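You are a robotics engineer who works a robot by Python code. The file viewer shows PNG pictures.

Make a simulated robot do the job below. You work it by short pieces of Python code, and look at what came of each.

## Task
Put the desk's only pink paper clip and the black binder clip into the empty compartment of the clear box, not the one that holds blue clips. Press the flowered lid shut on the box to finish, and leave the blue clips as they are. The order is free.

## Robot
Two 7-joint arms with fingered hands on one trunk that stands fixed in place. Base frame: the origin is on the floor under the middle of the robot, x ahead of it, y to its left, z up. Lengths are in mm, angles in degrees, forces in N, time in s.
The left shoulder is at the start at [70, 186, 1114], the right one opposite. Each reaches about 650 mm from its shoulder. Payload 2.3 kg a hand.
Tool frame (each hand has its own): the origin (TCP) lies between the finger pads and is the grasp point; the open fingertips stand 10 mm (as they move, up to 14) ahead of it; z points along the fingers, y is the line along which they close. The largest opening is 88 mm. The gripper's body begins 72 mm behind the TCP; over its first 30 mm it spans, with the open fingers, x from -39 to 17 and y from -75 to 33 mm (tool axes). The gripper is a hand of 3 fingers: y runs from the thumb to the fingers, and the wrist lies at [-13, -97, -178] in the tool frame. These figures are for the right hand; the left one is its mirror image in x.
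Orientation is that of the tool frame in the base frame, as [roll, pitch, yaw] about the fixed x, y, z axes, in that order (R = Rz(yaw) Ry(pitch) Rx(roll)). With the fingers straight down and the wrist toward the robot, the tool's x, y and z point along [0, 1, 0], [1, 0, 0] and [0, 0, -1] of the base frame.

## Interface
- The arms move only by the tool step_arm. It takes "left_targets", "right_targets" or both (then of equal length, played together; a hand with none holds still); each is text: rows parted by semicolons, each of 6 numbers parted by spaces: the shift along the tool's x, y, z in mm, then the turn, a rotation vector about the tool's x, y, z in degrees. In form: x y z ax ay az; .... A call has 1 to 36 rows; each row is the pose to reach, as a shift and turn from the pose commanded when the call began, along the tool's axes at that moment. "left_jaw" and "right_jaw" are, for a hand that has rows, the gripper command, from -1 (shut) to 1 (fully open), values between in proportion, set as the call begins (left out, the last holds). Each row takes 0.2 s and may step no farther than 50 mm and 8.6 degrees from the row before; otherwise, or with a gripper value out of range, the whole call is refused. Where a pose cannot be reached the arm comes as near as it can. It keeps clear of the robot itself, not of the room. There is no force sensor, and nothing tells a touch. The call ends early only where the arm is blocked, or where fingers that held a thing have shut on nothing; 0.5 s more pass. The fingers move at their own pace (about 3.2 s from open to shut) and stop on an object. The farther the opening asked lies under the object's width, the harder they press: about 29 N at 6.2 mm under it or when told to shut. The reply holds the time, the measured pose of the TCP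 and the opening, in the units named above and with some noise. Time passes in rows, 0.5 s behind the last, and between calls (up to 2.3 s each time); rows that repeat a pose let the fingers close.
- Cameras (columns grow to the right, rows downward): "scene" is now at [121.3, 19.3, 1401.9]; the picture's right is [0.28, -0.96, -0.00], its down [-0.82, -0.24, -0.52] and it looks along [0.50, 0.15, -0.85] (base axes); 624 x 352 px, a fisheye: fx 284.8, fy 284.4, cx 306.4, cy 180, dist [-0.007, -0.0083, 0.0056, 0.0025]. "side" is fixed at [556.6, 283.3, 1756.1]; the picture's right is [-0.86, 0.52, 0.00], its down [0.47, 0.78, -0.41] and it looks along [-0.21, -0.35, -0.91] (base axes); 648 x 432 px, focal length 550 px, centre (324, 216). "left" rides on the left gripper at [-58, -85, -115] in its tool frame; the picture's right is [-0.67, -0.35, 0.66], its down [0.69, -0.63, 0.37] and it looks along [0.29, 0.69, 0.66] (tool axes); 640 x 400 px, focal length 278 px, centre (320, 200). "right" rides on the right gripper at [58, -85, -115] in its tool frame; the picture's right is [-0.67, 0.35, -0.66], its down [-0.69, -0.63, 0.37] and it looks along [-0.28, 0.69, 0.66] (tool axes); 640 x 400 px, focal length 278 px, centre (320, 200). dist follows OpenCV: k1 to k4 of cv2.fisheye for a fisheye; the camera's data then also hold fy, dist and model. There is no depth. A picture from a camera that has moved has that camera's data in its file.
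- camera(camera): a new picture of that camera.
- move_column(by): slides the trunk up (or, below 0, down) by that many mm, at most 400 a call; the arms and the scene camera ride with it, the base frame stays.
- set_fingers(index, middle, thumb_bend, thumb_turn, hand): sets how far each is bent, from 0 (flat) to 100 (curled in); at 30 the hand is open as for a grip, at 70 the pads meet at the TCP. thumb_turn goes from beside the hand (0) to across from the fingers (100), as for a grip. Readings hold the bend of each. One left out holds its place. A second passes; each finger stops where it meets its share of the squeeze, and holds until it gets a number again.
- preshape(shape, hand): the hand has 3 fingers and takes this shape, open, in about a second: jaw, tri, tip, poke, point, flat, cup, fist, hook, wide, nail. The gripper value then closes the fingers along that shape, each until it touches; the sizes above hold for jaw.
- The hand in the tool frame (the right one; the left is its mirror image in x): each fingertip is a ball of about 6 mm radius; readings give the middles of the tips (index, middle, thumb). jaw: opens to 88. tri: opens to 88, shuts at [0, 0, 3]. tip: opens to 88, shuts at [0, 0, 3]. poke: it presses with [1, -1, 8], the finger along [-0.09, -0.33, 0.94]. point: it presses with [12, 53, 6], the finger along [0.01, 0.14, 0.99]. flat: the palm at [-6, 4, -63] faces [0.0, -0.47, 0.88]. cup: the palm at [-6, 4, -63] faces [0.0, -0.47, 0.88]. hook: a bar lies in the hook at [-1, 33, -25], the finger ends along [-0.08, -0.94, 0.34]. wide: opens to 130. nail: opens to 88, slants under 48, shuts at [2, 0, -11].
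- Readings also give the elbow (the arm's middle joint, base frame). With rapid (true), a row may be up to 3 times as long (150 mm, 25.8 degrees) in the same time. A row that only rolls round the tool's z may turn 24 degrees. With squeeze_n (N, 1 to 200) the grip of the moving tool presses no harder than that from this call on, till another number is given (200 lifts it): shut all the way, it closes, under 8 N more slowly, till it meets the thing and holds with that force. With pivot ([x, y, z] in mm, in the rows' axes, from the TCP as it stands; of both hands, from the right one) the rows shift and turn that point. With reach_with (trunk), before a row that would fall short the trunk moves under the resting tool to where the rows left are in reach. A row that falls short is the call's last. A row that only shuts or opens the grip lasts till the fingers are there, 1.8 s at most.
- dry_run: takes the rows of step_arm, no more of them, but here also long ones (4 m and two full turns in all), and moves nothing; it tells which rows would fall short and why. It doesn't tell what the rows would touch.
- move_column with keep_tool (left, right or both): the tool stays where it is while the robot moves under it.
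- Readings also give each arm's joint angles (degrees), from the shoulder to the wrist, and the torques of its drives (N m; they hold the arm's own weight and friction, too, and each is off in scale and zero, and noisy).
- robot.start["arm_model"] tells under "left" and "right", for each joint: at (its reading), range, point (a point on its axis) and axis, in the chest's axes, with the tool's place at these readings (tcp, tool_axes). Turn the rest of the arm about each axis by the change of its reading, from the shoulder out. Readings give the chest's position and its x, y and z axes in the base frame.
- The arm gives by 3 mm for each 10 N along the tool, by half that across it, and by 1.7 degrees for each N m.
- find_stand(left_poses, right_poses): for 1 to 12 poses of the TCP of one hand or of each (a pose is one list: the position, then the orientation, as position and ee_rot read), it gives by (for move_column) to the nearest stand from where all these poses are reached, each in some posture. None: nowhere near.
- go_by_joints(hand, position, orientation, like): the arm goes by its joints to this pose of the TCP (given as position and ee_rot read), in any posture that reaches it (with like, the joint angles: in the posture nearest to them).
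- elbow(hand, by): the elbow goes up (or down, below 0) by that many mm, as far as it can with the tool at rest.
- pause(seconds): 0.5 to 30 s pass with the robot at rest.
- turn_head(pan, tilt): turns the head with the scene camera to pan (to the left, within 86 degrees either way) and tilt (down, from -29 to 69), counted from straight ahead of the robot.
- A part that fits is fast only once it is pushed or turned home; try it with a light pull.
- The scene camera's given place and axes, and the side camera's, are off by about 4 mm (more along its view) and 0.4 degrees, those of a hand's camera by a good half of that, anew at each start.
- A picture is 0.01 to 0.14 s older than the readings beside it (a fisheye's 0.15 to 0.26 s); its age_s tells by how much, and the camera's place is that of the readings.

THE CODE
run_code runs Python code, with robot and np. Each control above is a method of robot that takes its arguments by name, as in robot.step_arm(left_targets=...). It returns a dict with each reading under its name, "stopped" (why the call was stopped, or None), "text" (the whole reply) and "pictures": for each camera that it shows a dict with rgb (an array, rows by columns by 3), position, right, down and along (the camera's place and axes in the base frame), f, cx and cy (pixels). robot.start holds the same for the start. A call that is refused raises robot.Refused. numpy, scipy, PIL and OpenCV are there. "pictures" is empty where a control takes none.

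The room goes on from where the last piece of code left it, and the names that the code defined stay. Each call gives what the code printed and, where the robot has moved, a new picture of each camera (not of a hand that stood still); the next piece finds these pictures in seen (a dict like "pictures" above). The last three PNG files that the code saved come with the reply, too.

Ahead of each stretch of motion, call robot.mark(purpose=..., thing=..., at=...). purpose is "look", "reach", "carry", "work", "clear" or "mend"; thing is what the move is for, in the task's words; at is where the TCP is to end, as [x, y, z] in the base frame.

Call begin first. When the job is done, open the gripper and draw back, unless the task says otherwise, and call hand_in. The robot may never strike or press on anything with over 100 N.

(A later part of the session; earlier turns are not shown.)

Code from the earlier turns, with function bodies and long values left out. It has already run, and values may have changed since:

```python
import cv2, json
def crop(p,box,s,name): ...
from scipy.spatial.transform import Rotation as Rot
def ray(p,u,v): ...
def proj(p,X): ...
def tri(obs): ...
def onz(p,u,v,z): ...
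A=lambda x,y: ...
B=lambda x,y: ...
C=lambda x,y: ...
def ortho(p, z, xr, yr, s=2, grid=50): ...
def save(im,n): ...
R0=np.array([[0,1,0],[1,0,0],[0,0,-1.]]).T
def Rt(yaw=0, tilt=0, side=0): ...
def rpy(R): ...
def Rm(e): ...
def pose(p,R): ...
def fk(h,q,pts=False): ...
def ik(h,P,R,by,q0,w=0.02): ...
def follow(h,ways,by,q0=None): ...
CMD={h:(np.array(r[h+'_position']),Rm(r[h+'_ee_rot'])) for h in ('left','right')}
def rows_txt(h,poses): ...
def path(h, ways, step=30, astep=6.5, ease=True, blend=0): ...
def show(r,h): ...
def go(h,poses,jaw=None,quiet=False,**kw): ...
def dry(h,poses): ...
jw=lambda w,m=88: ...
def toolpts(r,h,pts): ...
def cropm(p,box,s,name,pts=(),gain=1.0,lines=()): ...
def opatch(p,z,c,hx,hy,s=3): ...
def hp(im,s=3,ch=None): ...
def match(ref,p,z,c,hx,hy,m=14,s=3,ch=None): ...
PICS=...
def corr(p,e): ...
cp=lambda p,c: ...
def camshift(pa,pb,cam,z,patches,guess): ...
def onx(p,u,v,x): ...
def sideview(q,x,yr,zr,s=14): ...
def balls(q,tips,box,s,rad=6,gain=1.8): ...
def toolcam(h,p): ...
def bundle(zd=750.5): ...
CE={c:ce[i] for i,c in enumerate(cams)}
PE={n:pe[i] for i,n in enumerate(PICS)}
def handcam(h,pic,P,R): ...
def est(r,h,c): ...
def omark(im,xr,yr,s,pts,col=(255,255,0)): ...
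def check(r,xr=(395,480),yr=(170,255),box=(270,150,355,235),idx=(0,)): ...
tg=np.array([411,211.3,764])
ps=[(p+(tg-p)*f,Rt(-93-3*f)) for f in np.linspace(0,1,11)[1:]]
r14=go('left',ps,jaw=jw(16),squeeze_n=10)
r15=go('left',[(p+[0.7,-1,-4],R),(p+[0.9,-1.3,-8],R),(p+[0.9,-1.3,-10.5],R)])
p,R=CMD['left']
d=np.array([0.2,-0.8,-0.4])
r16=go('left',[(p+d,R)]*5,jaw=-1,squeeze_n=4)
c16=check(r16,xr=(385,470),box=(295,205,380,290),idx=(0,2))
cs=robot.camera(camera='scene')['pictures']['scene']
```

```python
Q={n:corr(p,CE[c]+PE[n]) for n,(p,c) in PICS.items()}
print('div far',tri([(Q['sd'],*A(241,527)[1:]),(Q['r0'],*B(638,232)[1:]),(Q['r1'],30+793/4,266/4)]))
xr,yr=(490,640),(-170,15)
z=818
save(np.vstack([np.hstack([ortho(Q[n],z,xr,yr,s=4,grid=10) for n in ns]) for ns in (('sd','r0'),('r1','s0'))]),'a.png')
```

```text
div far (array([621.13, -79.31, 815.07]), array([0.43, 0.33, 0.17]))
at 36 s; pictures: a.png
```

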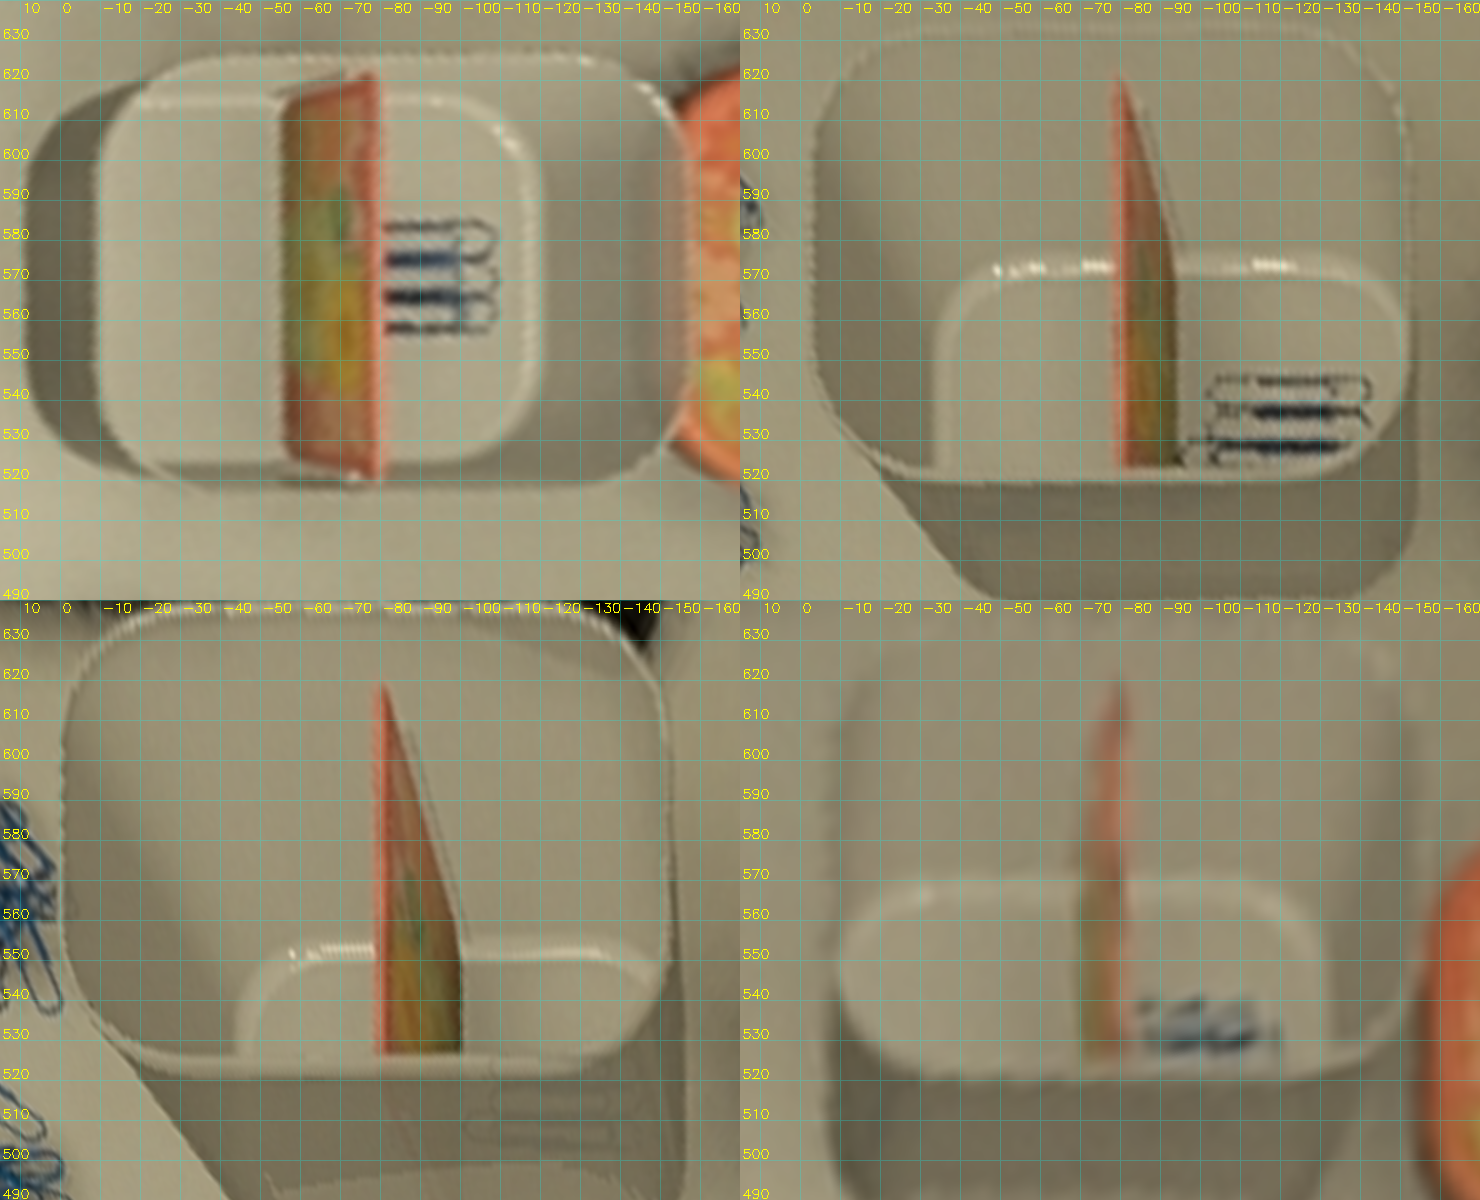

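```python
q=cp(toolcam('left',c16),'left')
for nm,uv,x in[('thumb IP',(331,272),0),('thumb MCP',(295,276),0),('thumb CMC',(215,235),-3),('idx DIP',(309,219),-1),('idx PIP',(284,197),-3),('idx MCP',(225,165),-9),('mid DIP',(293,238),6)]:
    print(nm,onx(q,*uv,x))
def caps(chain,n=6):
    out=[]
    for a,b in zip(chain[:-1],chain[1:]):
        for t in np.linspace(0,1,n): out.append(np.array(a)*(1-t)+np.array(b)*t)
    return out
HL=np.array(caps([(-0.7,7.2,3.9,5.5),(-1,14,-9,7),(-3,22,-27,8.5),(-9,22,-66,11)])+caps([(6,-3,-46,5.5),(7,3,-31,7),(9,21,-26,8.5),(13,22,-66,11)])+caps([(-0.5,-10.3,3,6.5),(0,-17,-16,8),(0,-32,-42,11),(-2,-31,-65,15),(-3,-30,-90,15)])
   +caps([(0,8,-78,17),(22,8,-78,17)])+caps([(0,-30,-98,17),(22,-30,-98,17)])+caps([(0,-58,-110,17),(22,-58,-110,17)]))
im=cropm(q,(130,120,380,330),4,None,gain=1.6)
for s_ in HL[:-18]:
    u,v=proj(q,s_[:3])[0];rr=278*s_[3]/((s_[:3]-q['position'])@q['along']);cv2.circle(im,(int((u-130)*4),int((v-120)*4)),int(rr*4),(255,255,0),1)
save(im,'a.png')
BX=np.array([571.5,-79.3])
def box_clear(P):
    # distance from points to the box's wall, divider and floor
    z=P[:,2];sh=(827-np.clip(z,750,827))/77*4
    d=np.abs(P[:,:2]-BX)-(np.array([53,72])-30)
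    sdf=np.linalg.norm(np.maximum(d,0),axis=1)+np.minimum(d.max(1),0)-30+sh
    wall=np.hypot(sdf,np.maximum(z-827,0))-1
    div=np.sqrt((P[:,1]-BX[1])**2+np.maximum(z-815.5,0)**2+np.maximum(np.abs(P[:,0]-BX[0])-52,0)**2)-1
    return np.minimum(wall,div),z-753
def clearance(H,p,R):
    w,f=box_clear(p+H[:,:3]@R.T);return (w-H[:,3]).min(),(f-H[:,3]).min()
CLIP=np.array(caps([(-4,-1.5,3,4),(26,-1.5,3,4)]))
HLo=HL.copy();HLo[:18,1]+=6*np.clip(1+HLo[:18,2]/66,0,1);HLo[36:54,1]-=6*np.clip(1+HLo[36:54,2]/90,0,1)
H=np.vstack([HLo,CLIP])
def best(H,R,z):
    b=max((clearance(H,np.array([x,y,z]),R)[0],x,y) for x in range(545,612,3) for y in range(-68,-20,2));return b
for o in [(-35,18,0),(-45,15,0),(-60,15,15),(-80,10,25),(-25,12,-15),(-30,15,-10),(-30,18,-5),(-35,12,-8),(-40,12,0),(-85,5,28),(-20,15,-15)]:
    print(o,[(z,)+tuple(np.round(best(H,Rt(*o),z),1).tolist()) for z in (765,775,785)])
```

```text
thumb IP [  0.   -17.74 -10.21]
thumb MCP [  0.   -26.26 -37.95]
thumb CMC [ -3.   -20.42 -74.3 ]
idx DIP [-1.   19.65 -9.22]
idx PIP [ -3.    26.81 -27.91]
idx MCP [ -9.    16.88 -69.81]
mid DIP [  6.     6.26 -21.07]
(-35, 18, 0) [(765, 2.5, 593.0, -54.0), (775, 3.0, 593.0, -54.0), (785, 4.5, 593.0, -54.0)]
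(-45, 15, 0) [(765, -0.8, 596.0, -56.0), (775, -0.8, 596.0, -56.0), (785, 0.3, 596.0, -54.0)]
(-60, 15, 15) [(765, -3.7, 608.0, -52.0), (775, -3.2, 608.0, -52.0), (785, -2.8, 599.0, -52.0)]
(-80, 10, 25) [(765, -2.8, 611.0, -24.0), (775, -2.8, 611.0, -24.0), (785, -3.0, 611.0, -22.0)]
(-25, 12, -15) [(765, 0.1, 581.0, -64.0), (775, 3.6, 581.0, -60.0), (785, 5.7, 587.0, -58.0)]
(-30, 15, -10) [(765, 1.7, 584.0, -60.0), (775, 2.6, 590.0, -58.0), (785, 4.7, 590.0, -58.0)]
(-30, 18, -5) [(765, 2.3, 593.0, -56.0), (775, 3.9, 593.0, -56.0), (785, 5.6, 590.0, -56.0)]
(-35, 12, -8) [(765, 1.4, 590.0, -58.0), (775, 1.5, 590.0, -56.0), (785, 3.4, 590.0, -56.0)]
(-40, 12, 0) [(765, 1.0, 593.0, -54.0), (775, 1.7, 593.0, -52.0), (785, 3.1, 593.0, -52.0)]
(-85, 5, 28) [(765, -2.7, 584.0, -22.0), (775, -3.0, 611.0, -24.0), (785, -2.9, 605.0, -22.0)]
(-20, 15, -15) [(765, -1.5, 575.0, -66.0), (775, 3.2, 590.0, -62.0), (785, 6.9, 587.0, -58.0)]
at 36 s; pictures: a.png
```

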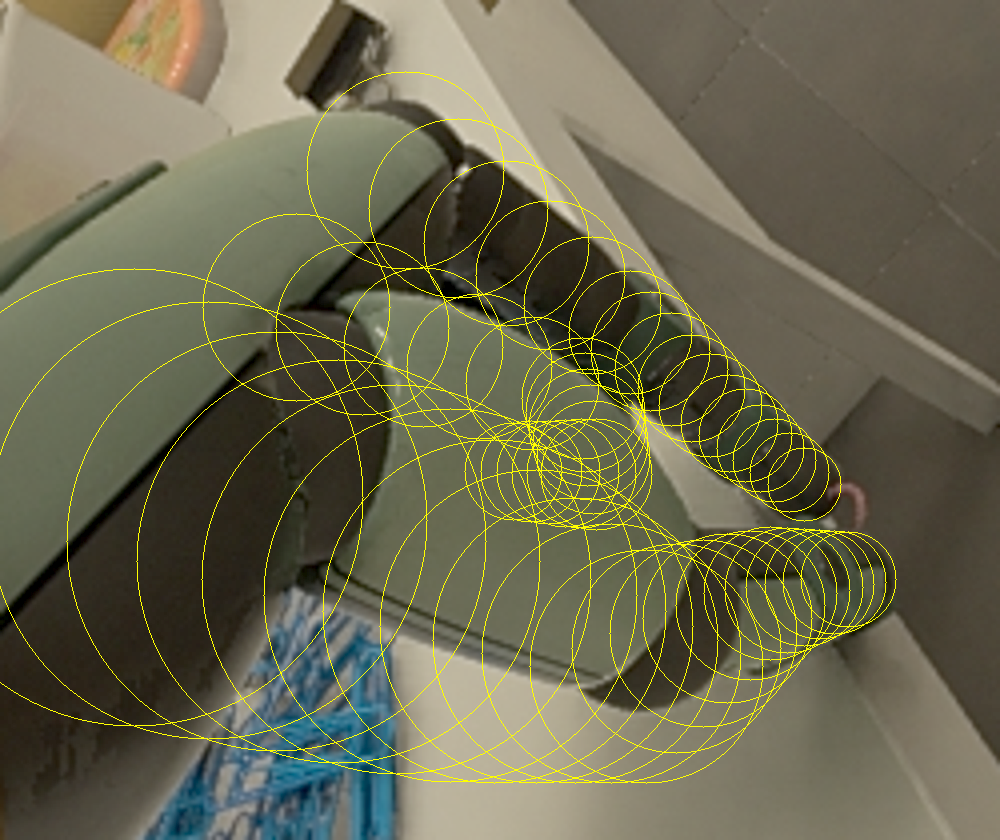

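```python
HL=np.array(caps([(-0.7,7.2,3.9,5.5),(-1,19.5,-9,7),(-3,27,-28,8),(-9,18,-69,11)])+caps([(6,-3,-46,5.5),(6,5,-24,7),(9,25,-27,8),(13,19,-68,11)])+caps([(-0.5,-10.3,3,6.5),(0,-18,-11,7.5),(0,-26.5,-38,10),(-2,-24,-56,13),(-3,-21,-75,13)])
   +caps([(-2,2,-80,15),(24,2,-80,15)])+caps([(-2,-28,-98,15),(24,-28,-98,15)])+caps([(0,-58,-112,18),(22,-58,-112,18)]))
HLo=HL.copy();HLo[:18,1]+=6*np.clip(1+HLo[:18,2]/66,0,1);HLo[36:54,1]-=6*np.clip(1+HLo[36:54,2]/75,0,1)
H=np.vstack([HLo,CLIP])
p,R=CMD['left']
for o in [(-35,18,0),(-25,12,-15),(-30,15,-10),(-30,18,-5),(-25,18,-8),(-25,22,-5),(-20,20,-10),(-28,15,-5),(-20,18,0)]:
    Rr_=Rt(*o);b=best(H,Rr_,770)
    P=np.array([b[1],b[2],770.])
    t=robot.dry_run(left_targets=rows_txt('left',[(p+[20,0,40],R),([520,80,860],Rt(-55,8,0)),(P+[-14,5,85],Rr_),(P,Rr_)]))['text']
    print(o,np.round(b,1),clearance(H,P,Rr_)[1].round(1),t.split('\n')[0][:120])
```

```text
(-35, 18, 0) [  5.9 590.  -50. ] 2.6 every row is in reach
(-25, 12, -15) [  0. 587. -62.] 3.3 left hand would fall short: row 4 (row 4: the arm is stretched; short by 8.0 mm and 0.0 degrees; the last pose is in rea
(-30, 15, -10) [  2.3 587.  -58. ] 3.5 every row is in reach
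(-30, 18, -5) [  3.7 590.  -56. ] 2.7 every row is in reach
(-25, 18, -8) [  2.7 590.  -58. ] 2.7 every row is in reach
(-25, 22, -5) [  3.3 593.  -58. ] 1.7 every row is in reach
(-20, 20, -10) [  1.9 593.  -62. ] 2.2 every row is in reach
(-28, 15, -5) [  5.4 587.  -54. ] 3.4 left hand would fall short: row 3 (row 3: the arm would meet the robot's body; short by 8.0 mm and 2.0 degrees; another 
(-20, 18, 0) [  8.4 584.  -52. ] 2.6 left hand would fall short: row 3, 4 (row 3: the arm would meet the robot's body; short by 27.0 mm and 7.0 degrees; anot
at 36 s; pictures: scene, side
```

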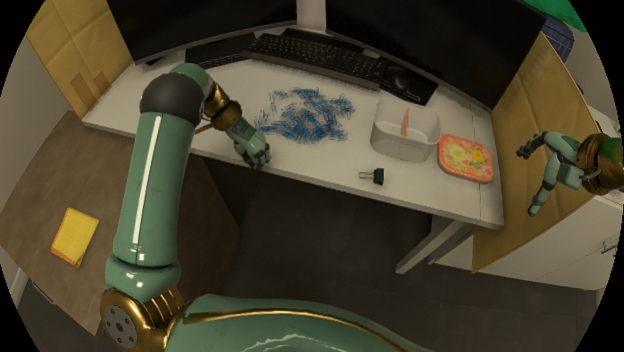

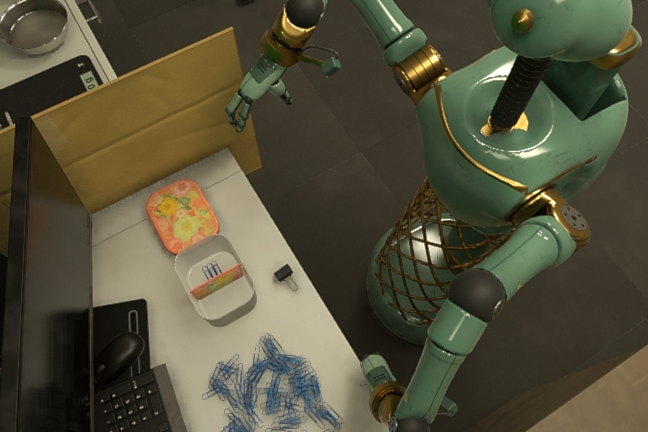

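```python
robot.mark(purpose='carry',thing='pink paper clip',at=[590,-50,770])
p,R=CMD['left']
r17=go('left',[(p+[0,0,2.5],R),(p+[0.3,0,8],R),(p+[4,0,14],Rt(-95)),(p+[13,-3,20],Rt(-93)),(p+[22,-7,24],Rt(-91)),(p+[26,-10,26],Rt(-90))])
c17=robot.camera(camera='left')['pictures']['left'];cs=robot.camera(camera='scene')['pictures']['scene'];cd=robot.camera(camera='side')['pictures']['side']
save(np.hstack([cropm(c17,(295,205,375,285),6,None,gain=1.6),cropm(cs,(225,100,305,180),6,None,gain=1.4),cropm(cd,(305,335,385,415),6,None,gain=1.2)]),'a.png')
```

```text
stopped: None t 37.4
  position [437.0, 198.2, 779.2]
  ee_rot [179.8, 0.0, 0.0]
  grip_width 2.9
  bend [68.0, 98.0, 67.0, 100.0]
  fingertips [[-0.7, 7.2, 3.9], [6.1, -2.6, -46.4], [-0.5, -10.3, 2.9]]
  joint angles [120.6, 3.0, -26.4, 67.4, -123.0, 80.7, 47.7]
  joint torques [8.85, -0.55, -0.69, -1.52, 0.34, 0.2, 0.0]
  elbow [276.5, 211.6, 1053.6]
  chest [4.3, -0.3, 953.4]  cmd [438.1 199.2 779.1]
at 37 s; pictures: scene, left, side, a.png
```

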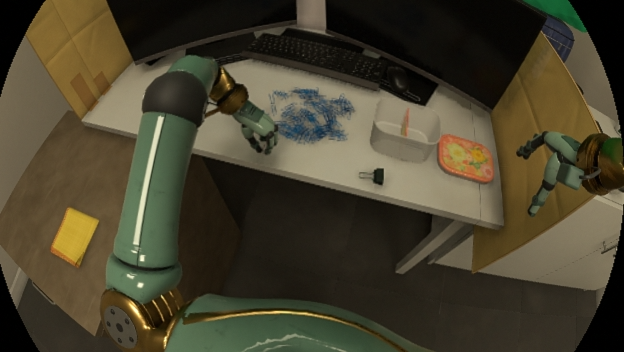

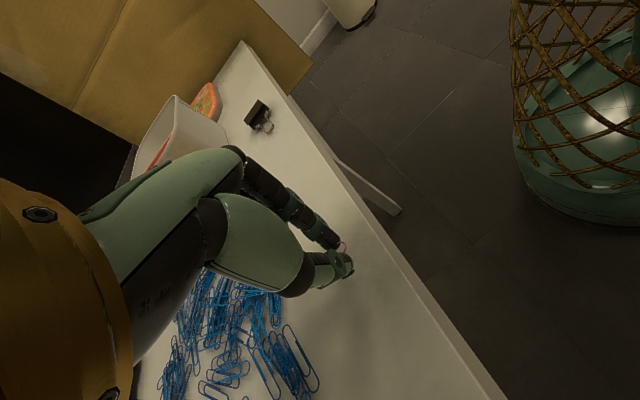

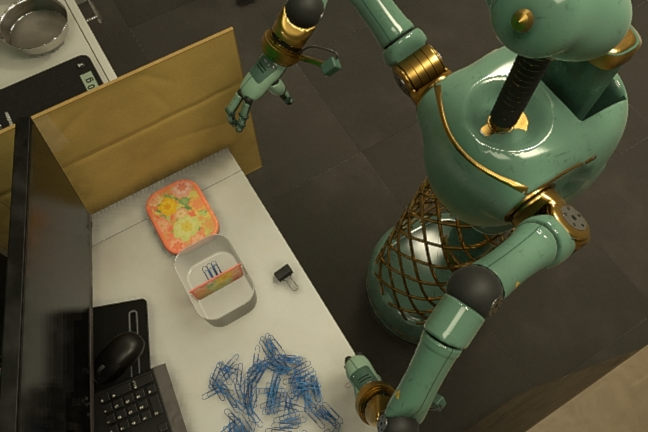

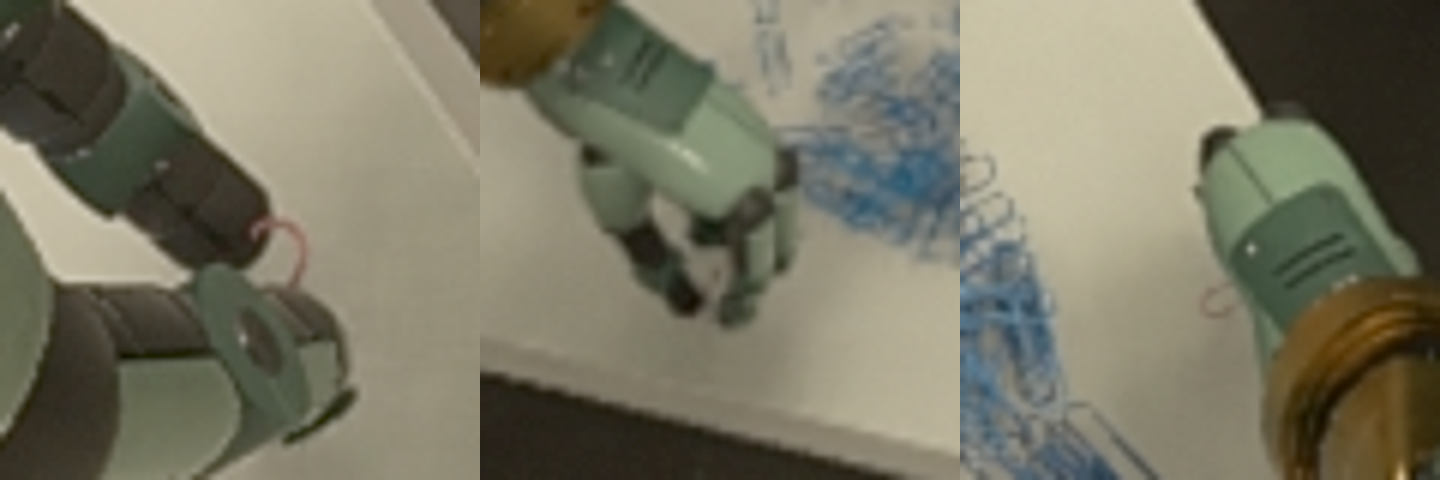

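```python
CMD['left']=(np.array([437.5,199.0,779.0]),Rm([179.9,-0.1,0.0]))
RD=Rt(-35,18);PD=np.array([590,-50,769.]);PU=np.array([578,-46,850.])
ps=path('left',[([470,70,835],Rt(-68,6)),([520,0,856],Rt(-50,13)),(PU,RD)],step=22,astep=5,blend=2.5)
print(len(ps),min(clearance(H,a,b)[0] for a,b in ps),[round(clearance(H,PU+(PD-PU)*f,RD)[0],1) for f in np.linspace(0,1,9)])
t=robot.dry_run(left_targets=rows_txt('left',ps+[(PD,RD)]))['text'];print(t)
if t.startswith('every'):
    r18=go('left',ps)
    c18=robot.camera(camera='left')['pictures']['left']
    Pq,Rq=est(r18,'left',c18);q=handcam('left',c18,Pq,Rq)
    def rrect(c,hx,hy,rad,z,ang=0):
        pts=[]
        for sx,sy,a0 in((1,1,0),(-1,1,90),(-1,-1,180),(1,-1,270)):
            for a in np.radians(np.linspace(a0,a0+90,12)): pts.append([sx*(hx-rad)+rad*np.cos(a),sy*(hy-rad)+rad*np.sin(a),0])
        pts=np.array(pts+pts[:1])@Rot.from_euler('z',ang,degrees=True).as_matrix().T
        return pts+[c[0],c[1],z]
    cropm(q,(130,100,520,400),3,'a.png',lines=[rrect(BX,54,73,30,827),np.array([[521,-79.3,815],[622,-79.3,815]])],gain=1.3)
```

```text
16 11.497049599515773 [np.float64(21.1), np.float64(15.0), np.float64(13.0), np.float64(12.8), np.float64(9.3), np.float64(7.2), np.float64(6.4), np.float64(5.9), np.float64(5.2)]
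every row is in reach
left fingertips at the last pose, as now bent (base frame): [[595.0, -57.0, 768.0], [579.0, -36.0, 813.0], [582.0, -47.0, 764.0]]
stopped: None t 41.0
  position [579.6, -47.9, 851.2]
  ee_rot [161.8, 0.1, 54.7]
  grip_width 2.9
  bend [68.0, 98.0, 67.0, 100.0]
  fingertips [[-0.7, 7.2, 3.9], [6.1, -2.6, -46.4], [-0.5, -10.3, 2.9]]
  joint angles [122.2, -20.1, 2.3, 52.2, -121.1, 22.0, 120.7]
  joint torques [8.9, 0.94, -0.51, -2.78, 0.32, -0.42, 0.02]
  elbow [265.5, 107.1, 1047.8]
  chest [4.2, -3.2, 952.5]  cmd [578. -46. 850.]
read [579.6 -47.9 851.2] cam [578.8  -49.41 850.65] cmd [578. -46. 850.]
at 41 s; pictures: scene, left, side, a.png
```

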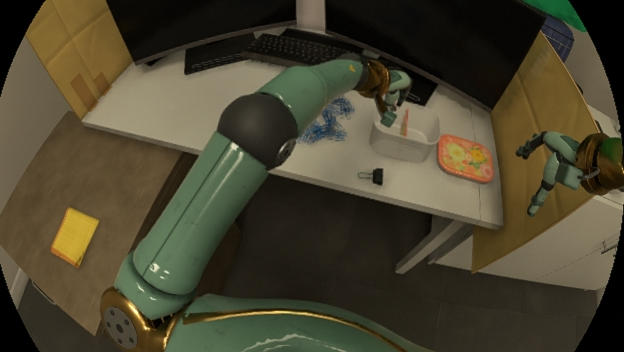

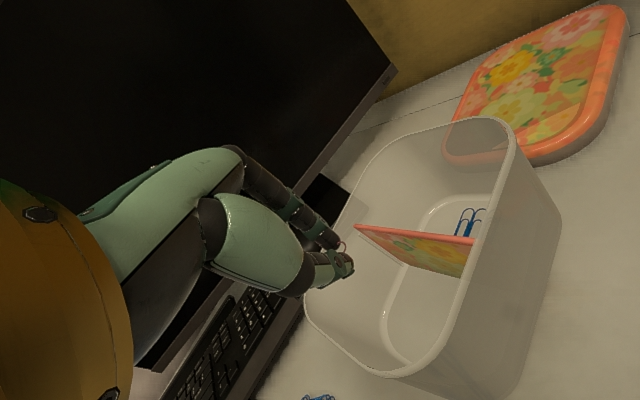

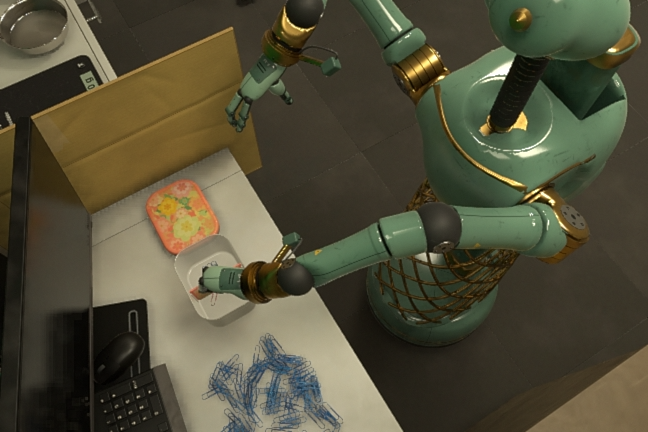

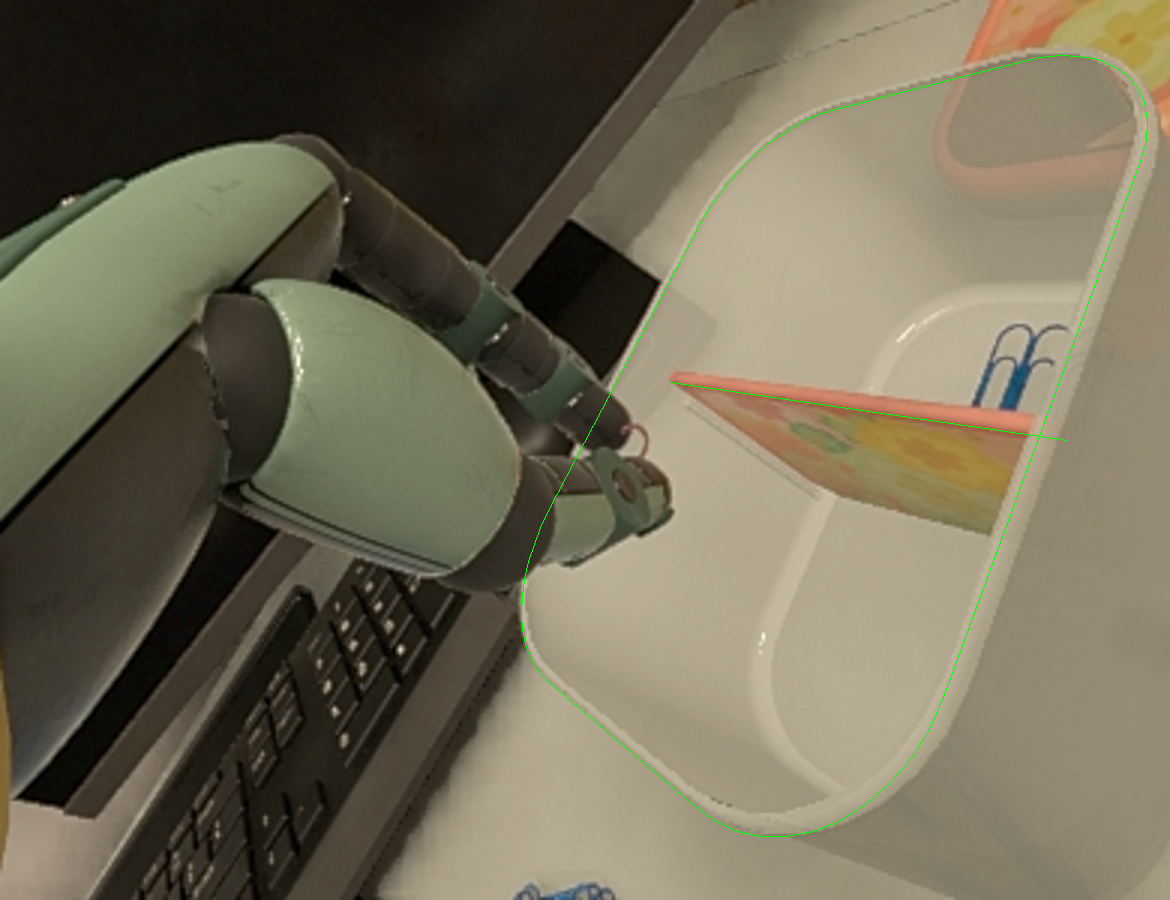

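```python
CMD['left']=(Pq,Rq)
r19=go('left',path('left',[([589.5,-50.5,769],RD)],step=14))
c19=robot.camera(camera='left')['pictures']['left'];cs=robot.camera(camera='scene')['pictures']['scene'];cd=robot.camera(camera='side')['pictures']['side']
Pq,Rq=est(r19,'left',c19);print(clearance(H,Pq,Rq))
save(np.hstack([cropm(cs,(345,80,455,190),6,None,gain=1.2),cropm(cd,(160,225,270,335),6,None,gain=1.2)]),'a.png')
```

```text
stopped: None t 43.1
  position [589.0, -50.2, 770.4]
  ee_rot [162.3, -0.2, 55.4]
  grip_width 2.8
  bend [67.0, 98.0, 67.0, 100.0]
  fingertips [[-0.7, 7.2, 3.9], [6.1, -2.6, -46.4], [-1.3, -9.8, 2.0]]
  joint angles [105.3, -19.9, 1.6, 41.5, -118.8, 16.4, 113.8]
  joint torques [10.73, 0.71, -0.27, -2.31, 0.23, -0.27, 0.04]
  elbow [283.7, 110.1, 986.4]
  chest [4.3, -3.2, 952.6]  cmd [589.5 -50.5 769. ]
read [589.  -50.2 770.4] cam [589.59 -50.26 768.84] cmd [589.5 -50.5 769. ]
(np.float64(5.85452905611875), np.float64(2.3032578247050424))
at 43 s; pictures: scene, left, side, a.png
```

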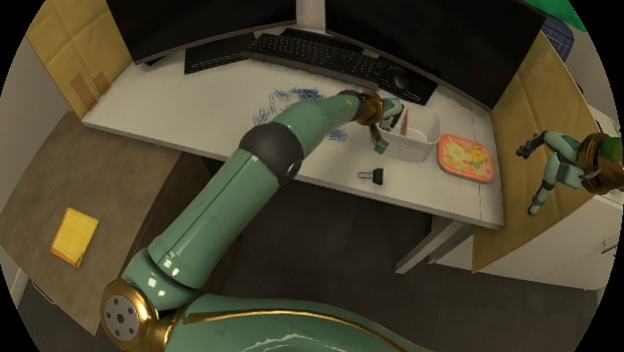

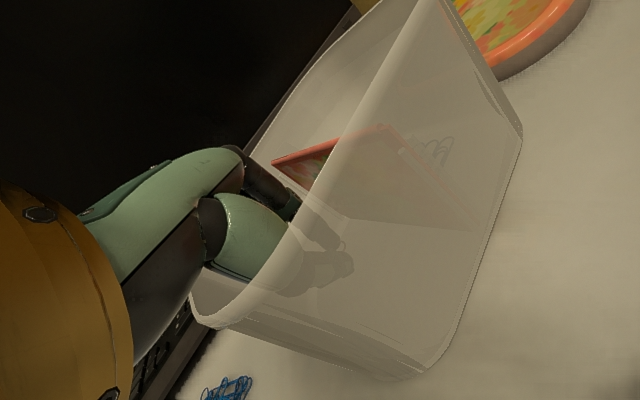

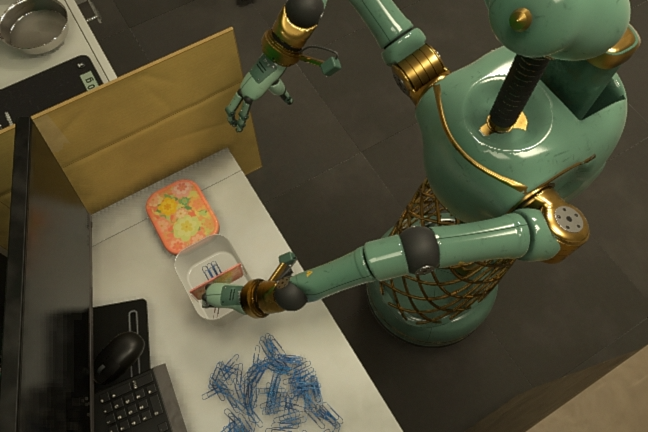

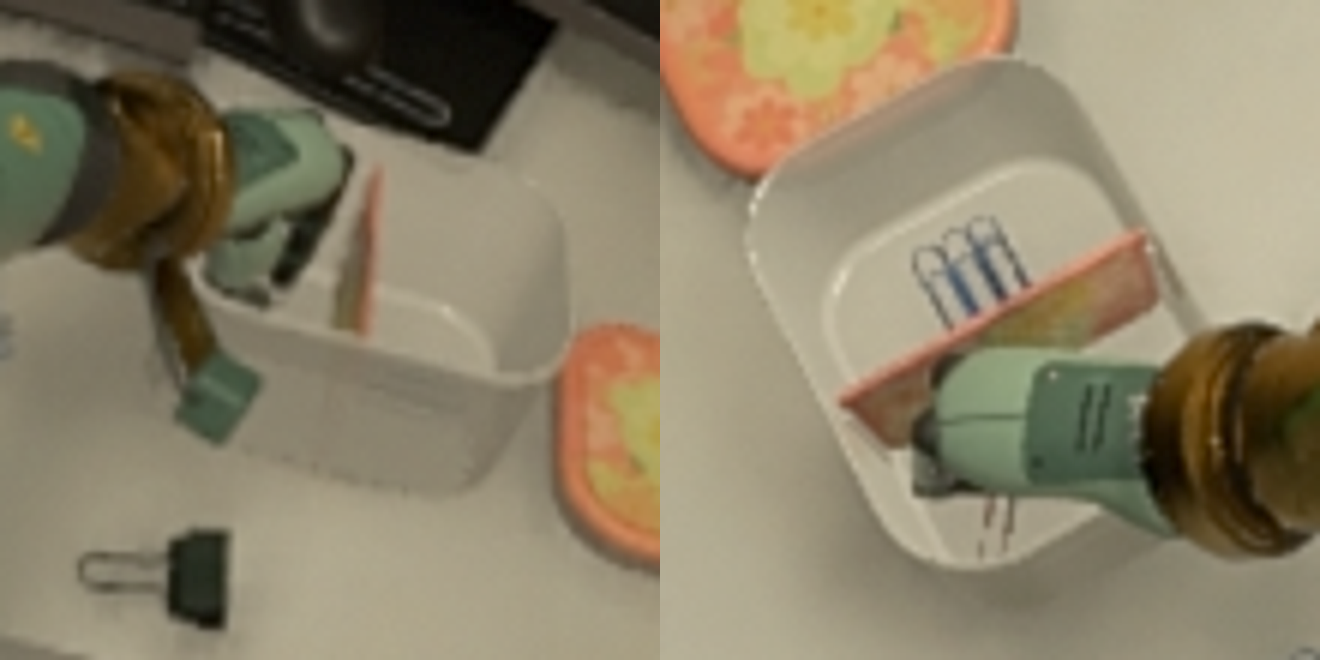

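```python
robot.mark(purpose='clear',thing='pink paper clip',at=[440,250,900])
p,R=CMD['left']
r20=go('left',[(p,R)],jaw=jw(15))
cd=robot.camera(camera='side')['pictures']['side']
cropm(cd,(160,225,270,335),6,'b.png',gain=1.2)
ims=[cropm(Q['r1'],(40,80,120,150),8,None,gain=1.8),cropm(Q['r0'],(35,145,115,215),8,None,gain=1.8),cropm(Q['l2'],(280,80,320,115+0),16,None,gain=1.8),cropm(Q['sd'],(266,258,306,293),16,None,gain=1.8)]
save(np.vstack([np.hstack(ims[:2]),np.hstack(ims[2:])]),'a.png')
```

```text
stopped: None t 45.1
  position [587.8, -48.3, 770.4]
  ee_rot [162.3, -0.3, 55.3]
  grip_width 15.9
  bend [62.0, 93.0, 62.0, 100.0]
  fingertips [[0.7, 14.2, 3.7], [7.2, -2.7, -38.5], [-0.3, -14.2, 1.5]]
  joint angles [106.5, -19.0, 4.1, 44.1, -117.8, 15.0, 110.6]
  joint torques [10.22, 0.95, -0.24, -2.4, 0.2, -0.24, 0.05]
  elbow [284.4, 109.2, 988.5]
  chest [4.2, -3.1, 952.6]  cmd [589.5 -50.5 769. ]
at 45 s; pictures: scene, left, side, b.png, a.png
```

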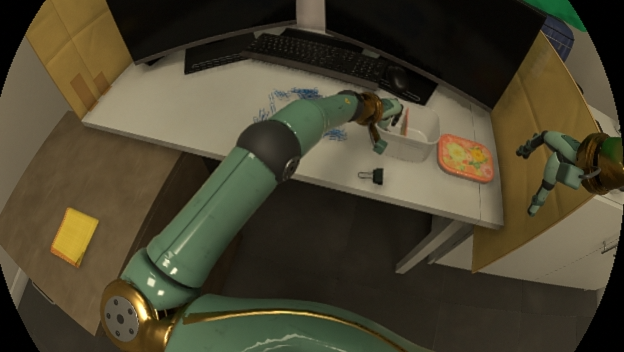

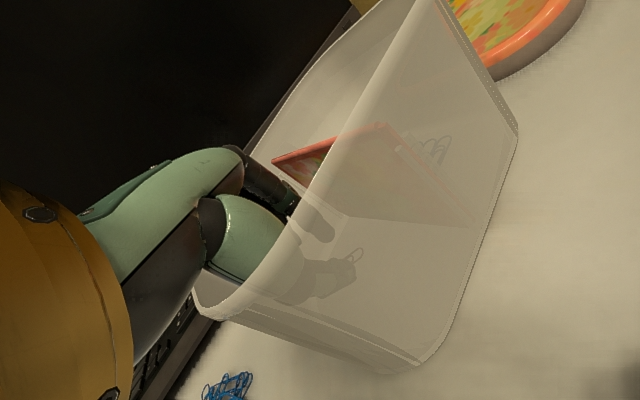

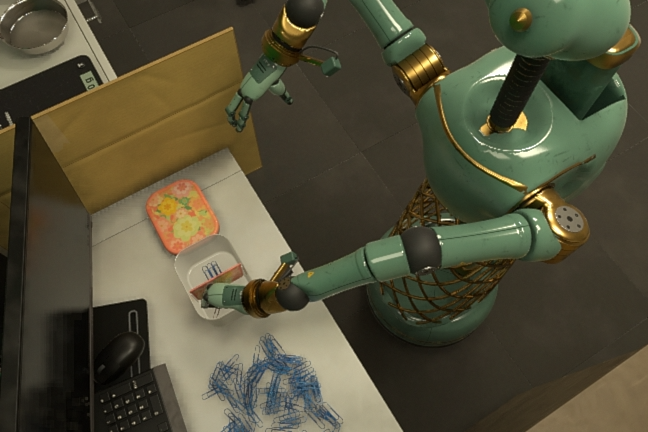

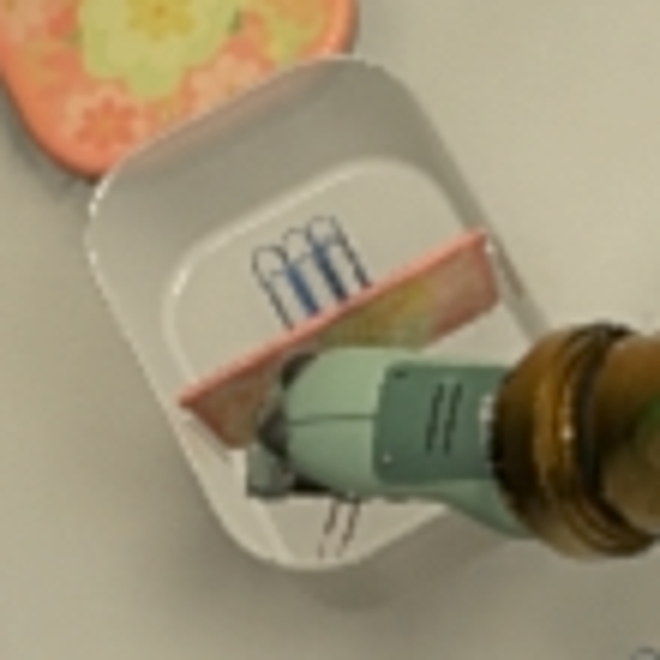

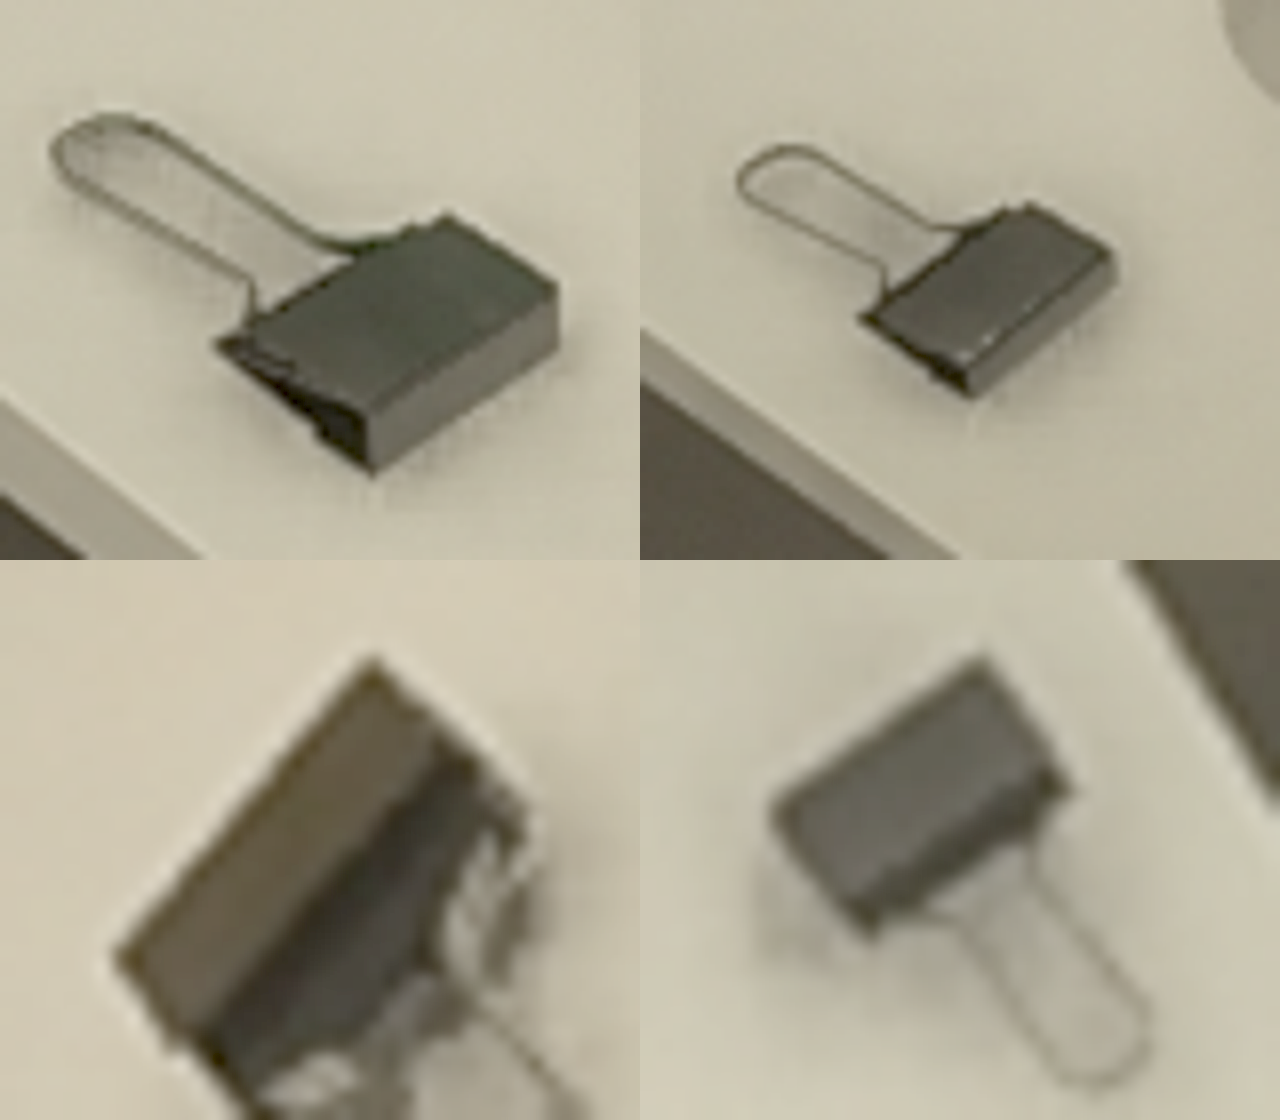

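```python
a1=lambda x,y:(Q['r1'],40+x/8,80+y/8);a0=lambda x,y:(Q['r0'],35+(x-640)/8,145+y/8);a2=lambda x,y:(Q['l2'],280+x/16,80+(y-560)/16);a3=lambda x,y:(Q['sd'],266+(x-640)/16,258+(y-560)/16)
print('top near',tri([a1(366,404),a0(966,366),a2(374,658),a3(982,655)]))
print('top far',tri([a1(556,285),a0(1113,253),a2(112,958),a3(770,812)]))
print('thin near',tri([a1(215,345),a0(858,318),a3(1072,790)]))
print('bot near',onz(*a1(372,474),750),onz(*a0(972,398),750),'bot far',onz(*a1(560,346),750))
print('handle end',onz(*a1(70,128),752),onz(*a3(1125,1075),752))
def handR(w):
    Hh=HL.copy();Hh[:,0]*=-1;d=(w-5)/2
    Hh[:18,1]+=(d+1.5)*np.clip(1+Hh[:18,2]/69,0,1);Hh[36:54,1]-=(d-1.5)*np.clip(1+Hh[36:54,2]/75,0,1);return Hh
def binder(x0=0):
    return np.array(caps([(-1,-12,4,5),(-1,12,4,5)])+caps([(10,-13,6,4),(10,13,6,4)])+caps([(15,-4,7,4),(42,-4,7,4)])+caps([(15,4,7,4),(42,4,7,4)]))
HB=np.vstack([handR(42),binder()])
def best(H,R,z):
    return max((clearance(H,np.array([x,y,z]),R)[0],x,y) for x in range(555,600,2) for y in range(-70,-30,1))
for o in [(0,0,0),(20,0,0),(30,0,0),(40,0,0),(30,0,-10),(0,5,-15),(20,0,-15),(30,5,-15),(-20,5,-10),(10,5,-25),(0,5,15),(0,5,25),(20,5,15),(30,5,10)]:
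    R=Rt(*o);print(o,R[:,0],[(z,)+tuple(np.round(best(HB,R,z),1).tolist()) for z in (768,780)],clearance(HB,np.array([570,-50,768.]),R)[1].round(1))
```

```text
top near (array([440.7 , -53.21, 764.96]), array([0.66, 0.59, 0.14, 0.8 ]))
top far (array([471.98, -49.84, 764.67]), array([0.43, 0.75, 0.59, 0.82]))
thin near (array([438.64, -35.33, 756.25]), array([0.89, 0.19, 1.08]))
bot near [440.82 -54.7  750.  ] [441.31 -54.7  750.  ] bot far [473.33 -51.05 750.  ]
handle end [449.96  -2.14 752.  ] [450.93  -3.31 752.  ]
(0, 0, 0) [0. 1. 0.] [(768, -0.1, 575.0, -58.0), (780, 0.9, 573.0, -59.0)] 4.0
(20, 0, 0) [-0.34  0.94  0.  ] [(768, -0.6, 577.0, -56.0), (780, 0.1, 577.0, -56.0)] 4.0
(30, 0, 0) [-0.5   0.87  0.  ] [(768, -2.1, 581.0, -52.0), (780, -1.5, 581.0, -52.0)] 4.0
(40, 0, 0) [-0.64  0.77  0.  ] [(768, -2.5, 579.0, -48.0), (780, -1.9, 579.0, -48.0)] 4.0
(30, 0, -10) [-0.49  0.85 -0.17] [(768, 1.2, 579.0, -55.0), (780, 1.8, 579.0, -54.0)] -3.2
(0, 5, -15) [ 0.02  0.97 -0.26] [(768, 4.2, 573.0, -60.0), (780, 4.8, 573.0, -60.0)] -6.9
(20, 0, -15) [-0.33  0.91 -0.26] [(768, 3.9, 575.0, -58.0), (780, 4.1, 575.0, -58.0)] -6.6
(30, 5, -15) [-0.46  0.85 -0.26] [(768, 1.6, 581.0, -55.0), (780, 2.0, 581.0, -54.0)] -6.9
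(-20, 5, -10) [ 0.35  0.92 -0.17] [(768, 1.7, 575.0, -57.0), (780, 1.8, 575.0, -56.0)] -3.5
(10, 5, -25) [-0.12  0.9  -0.42] [(768, 3.8, 575.0, -62.0), (780, 4.7, 575.0, -58.0)] -13.4
(0, 5, 15) [-0.02  0.97  0.26] [(768, -2.6, 579.0, -45.0), (780, -2.5, 579.0, -39.0)] 3.4
(0, 5, 25) [-0.04  0.91  0.42] [(768, -2.7, 579.0, -34.0), (780, -2.6, 579.0, -43.0)] 3.6
(20, 5, 15) [-0.35  0.9   0.26] [(768, -3.7, 581.0, -45.0), (780, -3.8, 579.0, -35.0)] 3.4
(30, 5, 10) [-0.51  0.85  0.17] [(768, -3.2, 577.0, -38.0), (780, -3.1, 571.0, -33.0)] 3.3
at 45 s; pictures: none, as the robot has not moved
```

```python
def binder_in(side):
    b=np.array(caps([(-1,-12,0,5),(-1,12,0,5)])+caps([(9,-13,1,4),(9,13,1,4)])+caps([(15,-4,2,4),(41,-3,3,4)])+caps([(15,4,2,4),(41,3,3,4)]))
    b[:,:3]=b[:,:3]@(Rt(0,0,side).T@R0).T+[0,0,3];return b
for sd_ in (-10,-14,-18):
    HB=np.vstack([handR(42),binder_in(sd_)])
    for yaw,tilt in [(6,6),(12,5),(18,3)]:
        R=Rt(yaw,tilt,sd_);b=best(HB,R,768);w=np.array([b[1],b[2],768])+R@[-13,-97,-178]
        print(sd_,yaw,tilt,np.round(b,1),clearance(HB,np.array([b[1],b[2],768.]),R)[1].round(1),'reach',np.linalg.norm(w-[70,-186,954]).round(),np.linalg.norm(w+[-3,12,80]-[70,-186,954]).round())
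```

```text
-10 6 6 [  3.8 575.  -61. ] 2.6 reach 411.0 416.0
-10 12 5 [  4.4 575.  -61. ] 3.1 reach 410.0 415.0
-10 18 3 [  3.4 575.  -59. ] 4.0 reach 414.0 420.0
-14 6 6 [  3.8 575.  -60. ] 2.6 reach 414.0 419.0
-14 12 5 [  4.5 575.  -61. ] 3.1 reach 411.0 416.0
-14 18 3 [  4. 575. -59.] 4.0 reach 414.0 419.0
-18 6 6 [  3.8 575.  -60. ] 2.7 reach 418.0 423.0
-18 12 5 [  4.6 575.  -61. ] 3.1 reach 413.0 418.0
-18 18 3 [  4. 575. -59.] 4.1 reach 414.0 420.0
at 45 s; pictures: none, as the robot has not moved
```

```python
def go2(pl,pr,lj=None,rj=None,dryonly=False,**kw):
    n=max(len(pl),len(pr));pl=pl+[pl[-1]]*(n-len(pl));pr=pr+[pr[-1]]*(n-len(pr))
    a=dict(left_targets=rows_txt('left',pl),right_targets=rows_txt('right',pr))
    if dryonly: return robot.dry_run(**a)['text']
    if lj is not None:a['left_jaw']=float(lj)
    if rj is not None:a['right_jaw']=float(rj)
    r=robot.step_arm(**a,**kw)
    for h,p_ in(('left',pl),('right',pr)):
        CMD[h]=(np.array(p_[-1][0],float),p_[-1][1]) if not r['stopped'] else (np.array(r[h+'_position']),Rm(r[h+'_ee_rot']))
        show(r,h)
    return r
RB=Rt(6,0,-12);PB=np.array([455.9,-45.8,757.7])-RB@[0.7,0,3.2]
pl=path('left',[([578,-46,862],RD),([430,300,900],Rt(-25,5))],step=36,astep=6,blend=0.8)
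pl=[(CMD['left'][0]+[-1,0.3,7],RD)]+pl
print([round(clearance(HLo,a,b)[0],1) for a,b in pl])
pr=[CMD['right']]*6+path('right',[(PB+RB@[0,0,-45],RB)],step=26)
print(len(pl),len(pr))
t=go2(pl,pr,dryonly=True);print(t)
if t.startswith('every'):
    robot.mark(purpose='reach',thing='black binder clip',at=[float(v) for v in PB])
    robot.preshape(shape='tip',hand='right')
    r21=go2(pl,pr,rj=jw(46))
```

```text
[np.float64(6.0), np.float64(6.5), np.float64(13.0), np.float64(26.2), np.float64(24.1), np.float64(30.4), np.float64(47.6), np.float64(71.9), np.float64(99.9), np.float64(129.4), np.float64(159.9), np.float64(190.2), np.float64(221.1), np.float64(253.2), np.float64(284.7), np.float64(304.0), np.float64(313.7)]
17 19
every row is in reach
left fingertips at the last pose, as now bent (base frame): [[439.0, 295.0, 898.0], [424.0, 310.0, 939.0], [414.0, 307.0, 898.0]]
right fingertips at the last pose, as now bent (base frame): [[503.0, -27.0, 802.0], [505.0, -41.0, 804.0], [405.0, -42.0, 804.0]]
stopped: None t 50.9
  position [426.8, 300.4, 902.8]
  ee_rot [175.1, -0.1, 65.2]
  grip_width 15.9
  bend [62.0, 93.0, 62.0, 100.0]
  fingertips [[0.7, 14.2, 3.7], [7.2, -2.7, -38.5], [-0.3, -14.2, 1.5]]
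  joint angles [160.8, 13.7, -30.7, 95.7, -131.5, 47.2, 91.7]
  joint torques [6.38, -1.73, -0.24, -2.12, 0.37, -0.01, 0.01]
  elbow [159.7, 252.5, 1154.2]
  chest [5.6, 2.4, 955.0]  cmd [430. 300. 900.]
stopped: None t 50.9
  position [455.5, -36.1, 806.1]
  ee_rot [-179.8, 11.7, 95.9]
  grip_width 45.4
  bend [49.0, 93.0, 49.0, 100.0]
  fingertips [[-0.2, 29.1, 2.9], [-6.9, -3.7, -39.5], [0.2, -29.4, 3.0]]
  joint angles [123.6, 8.0, 56.1, 97.1, 79.9, 62.2, -98.2]
  joint torques [6.82, 1.29, 2.14, -1.22, -0.4, 0.01, 0.13]
  elbow [268.2, -196.6, 1071.0]
  chest [5.6, 2.4, 955.0]  cmd [454.92 -36.51 804.99]
at 51 s; pictures: scene, right, left, side
```

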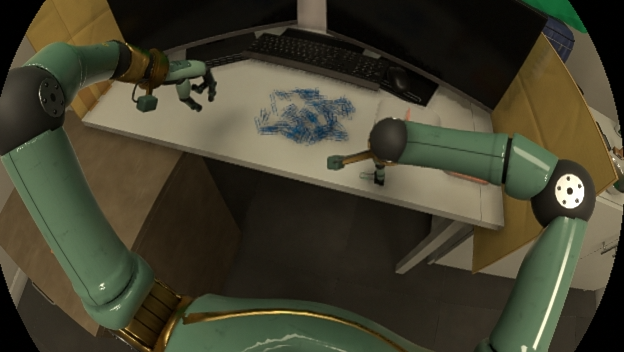

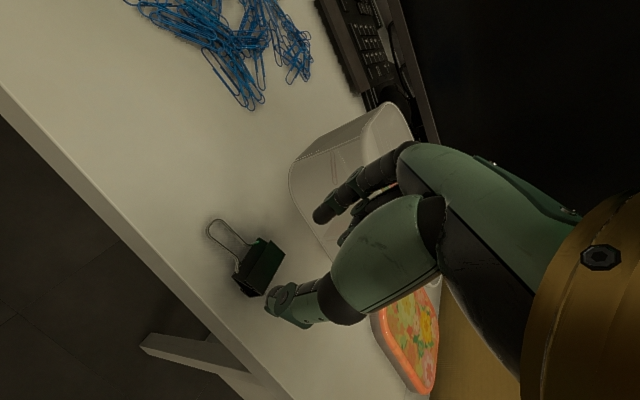

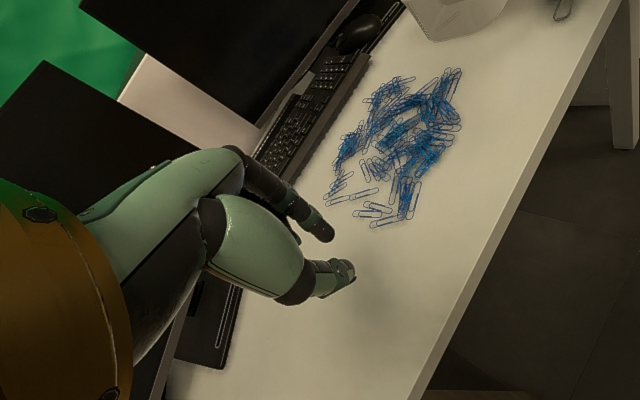

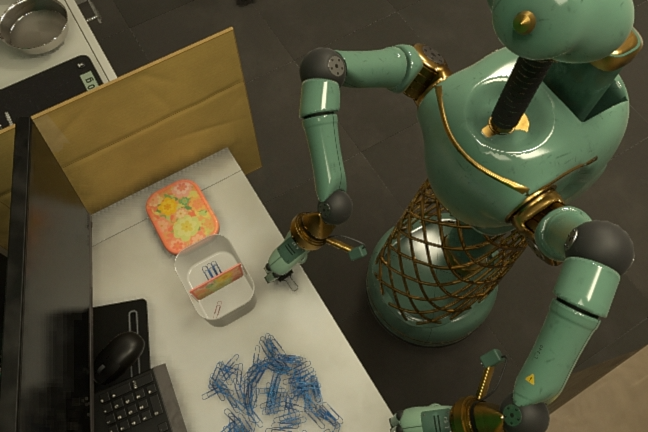

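```python
P21=dict(seen)
Pq,Rq=est(r21,'right',P21['right']);q=handcam('right',P21['right'],Pq,Rq)
tn,tf,hn,hf,bn,bf=np.array([[440.7,-53.2,765],[472,-49.8,764.7],[438.6,-35.3,756.2],[470.3,-31.9,756.2],[441,-54.7,750],[473,-51.1,750]])
cropm(q,(195,195,345,315),8,'a.png',gain=2,lines=[np.array([tn,tf,hf,hn,tn,bn,hn])],pts=[[450.4,-2.7,752]]+[Pq+Rq@t for t in r21['right_fingertips']])
print('box clearance at grasp',clearance(handR(46),PB,RB))
```

```text
read [455.5 -36.1 806.1] cam [455.72 -34.87 805.02] cmd [454.92 -36.51 804.99]
box clearance at grasp (np.float64(16.878011939304532), np.float64(-1.5627881416896798))
at 51 s; pictures: a.png
```

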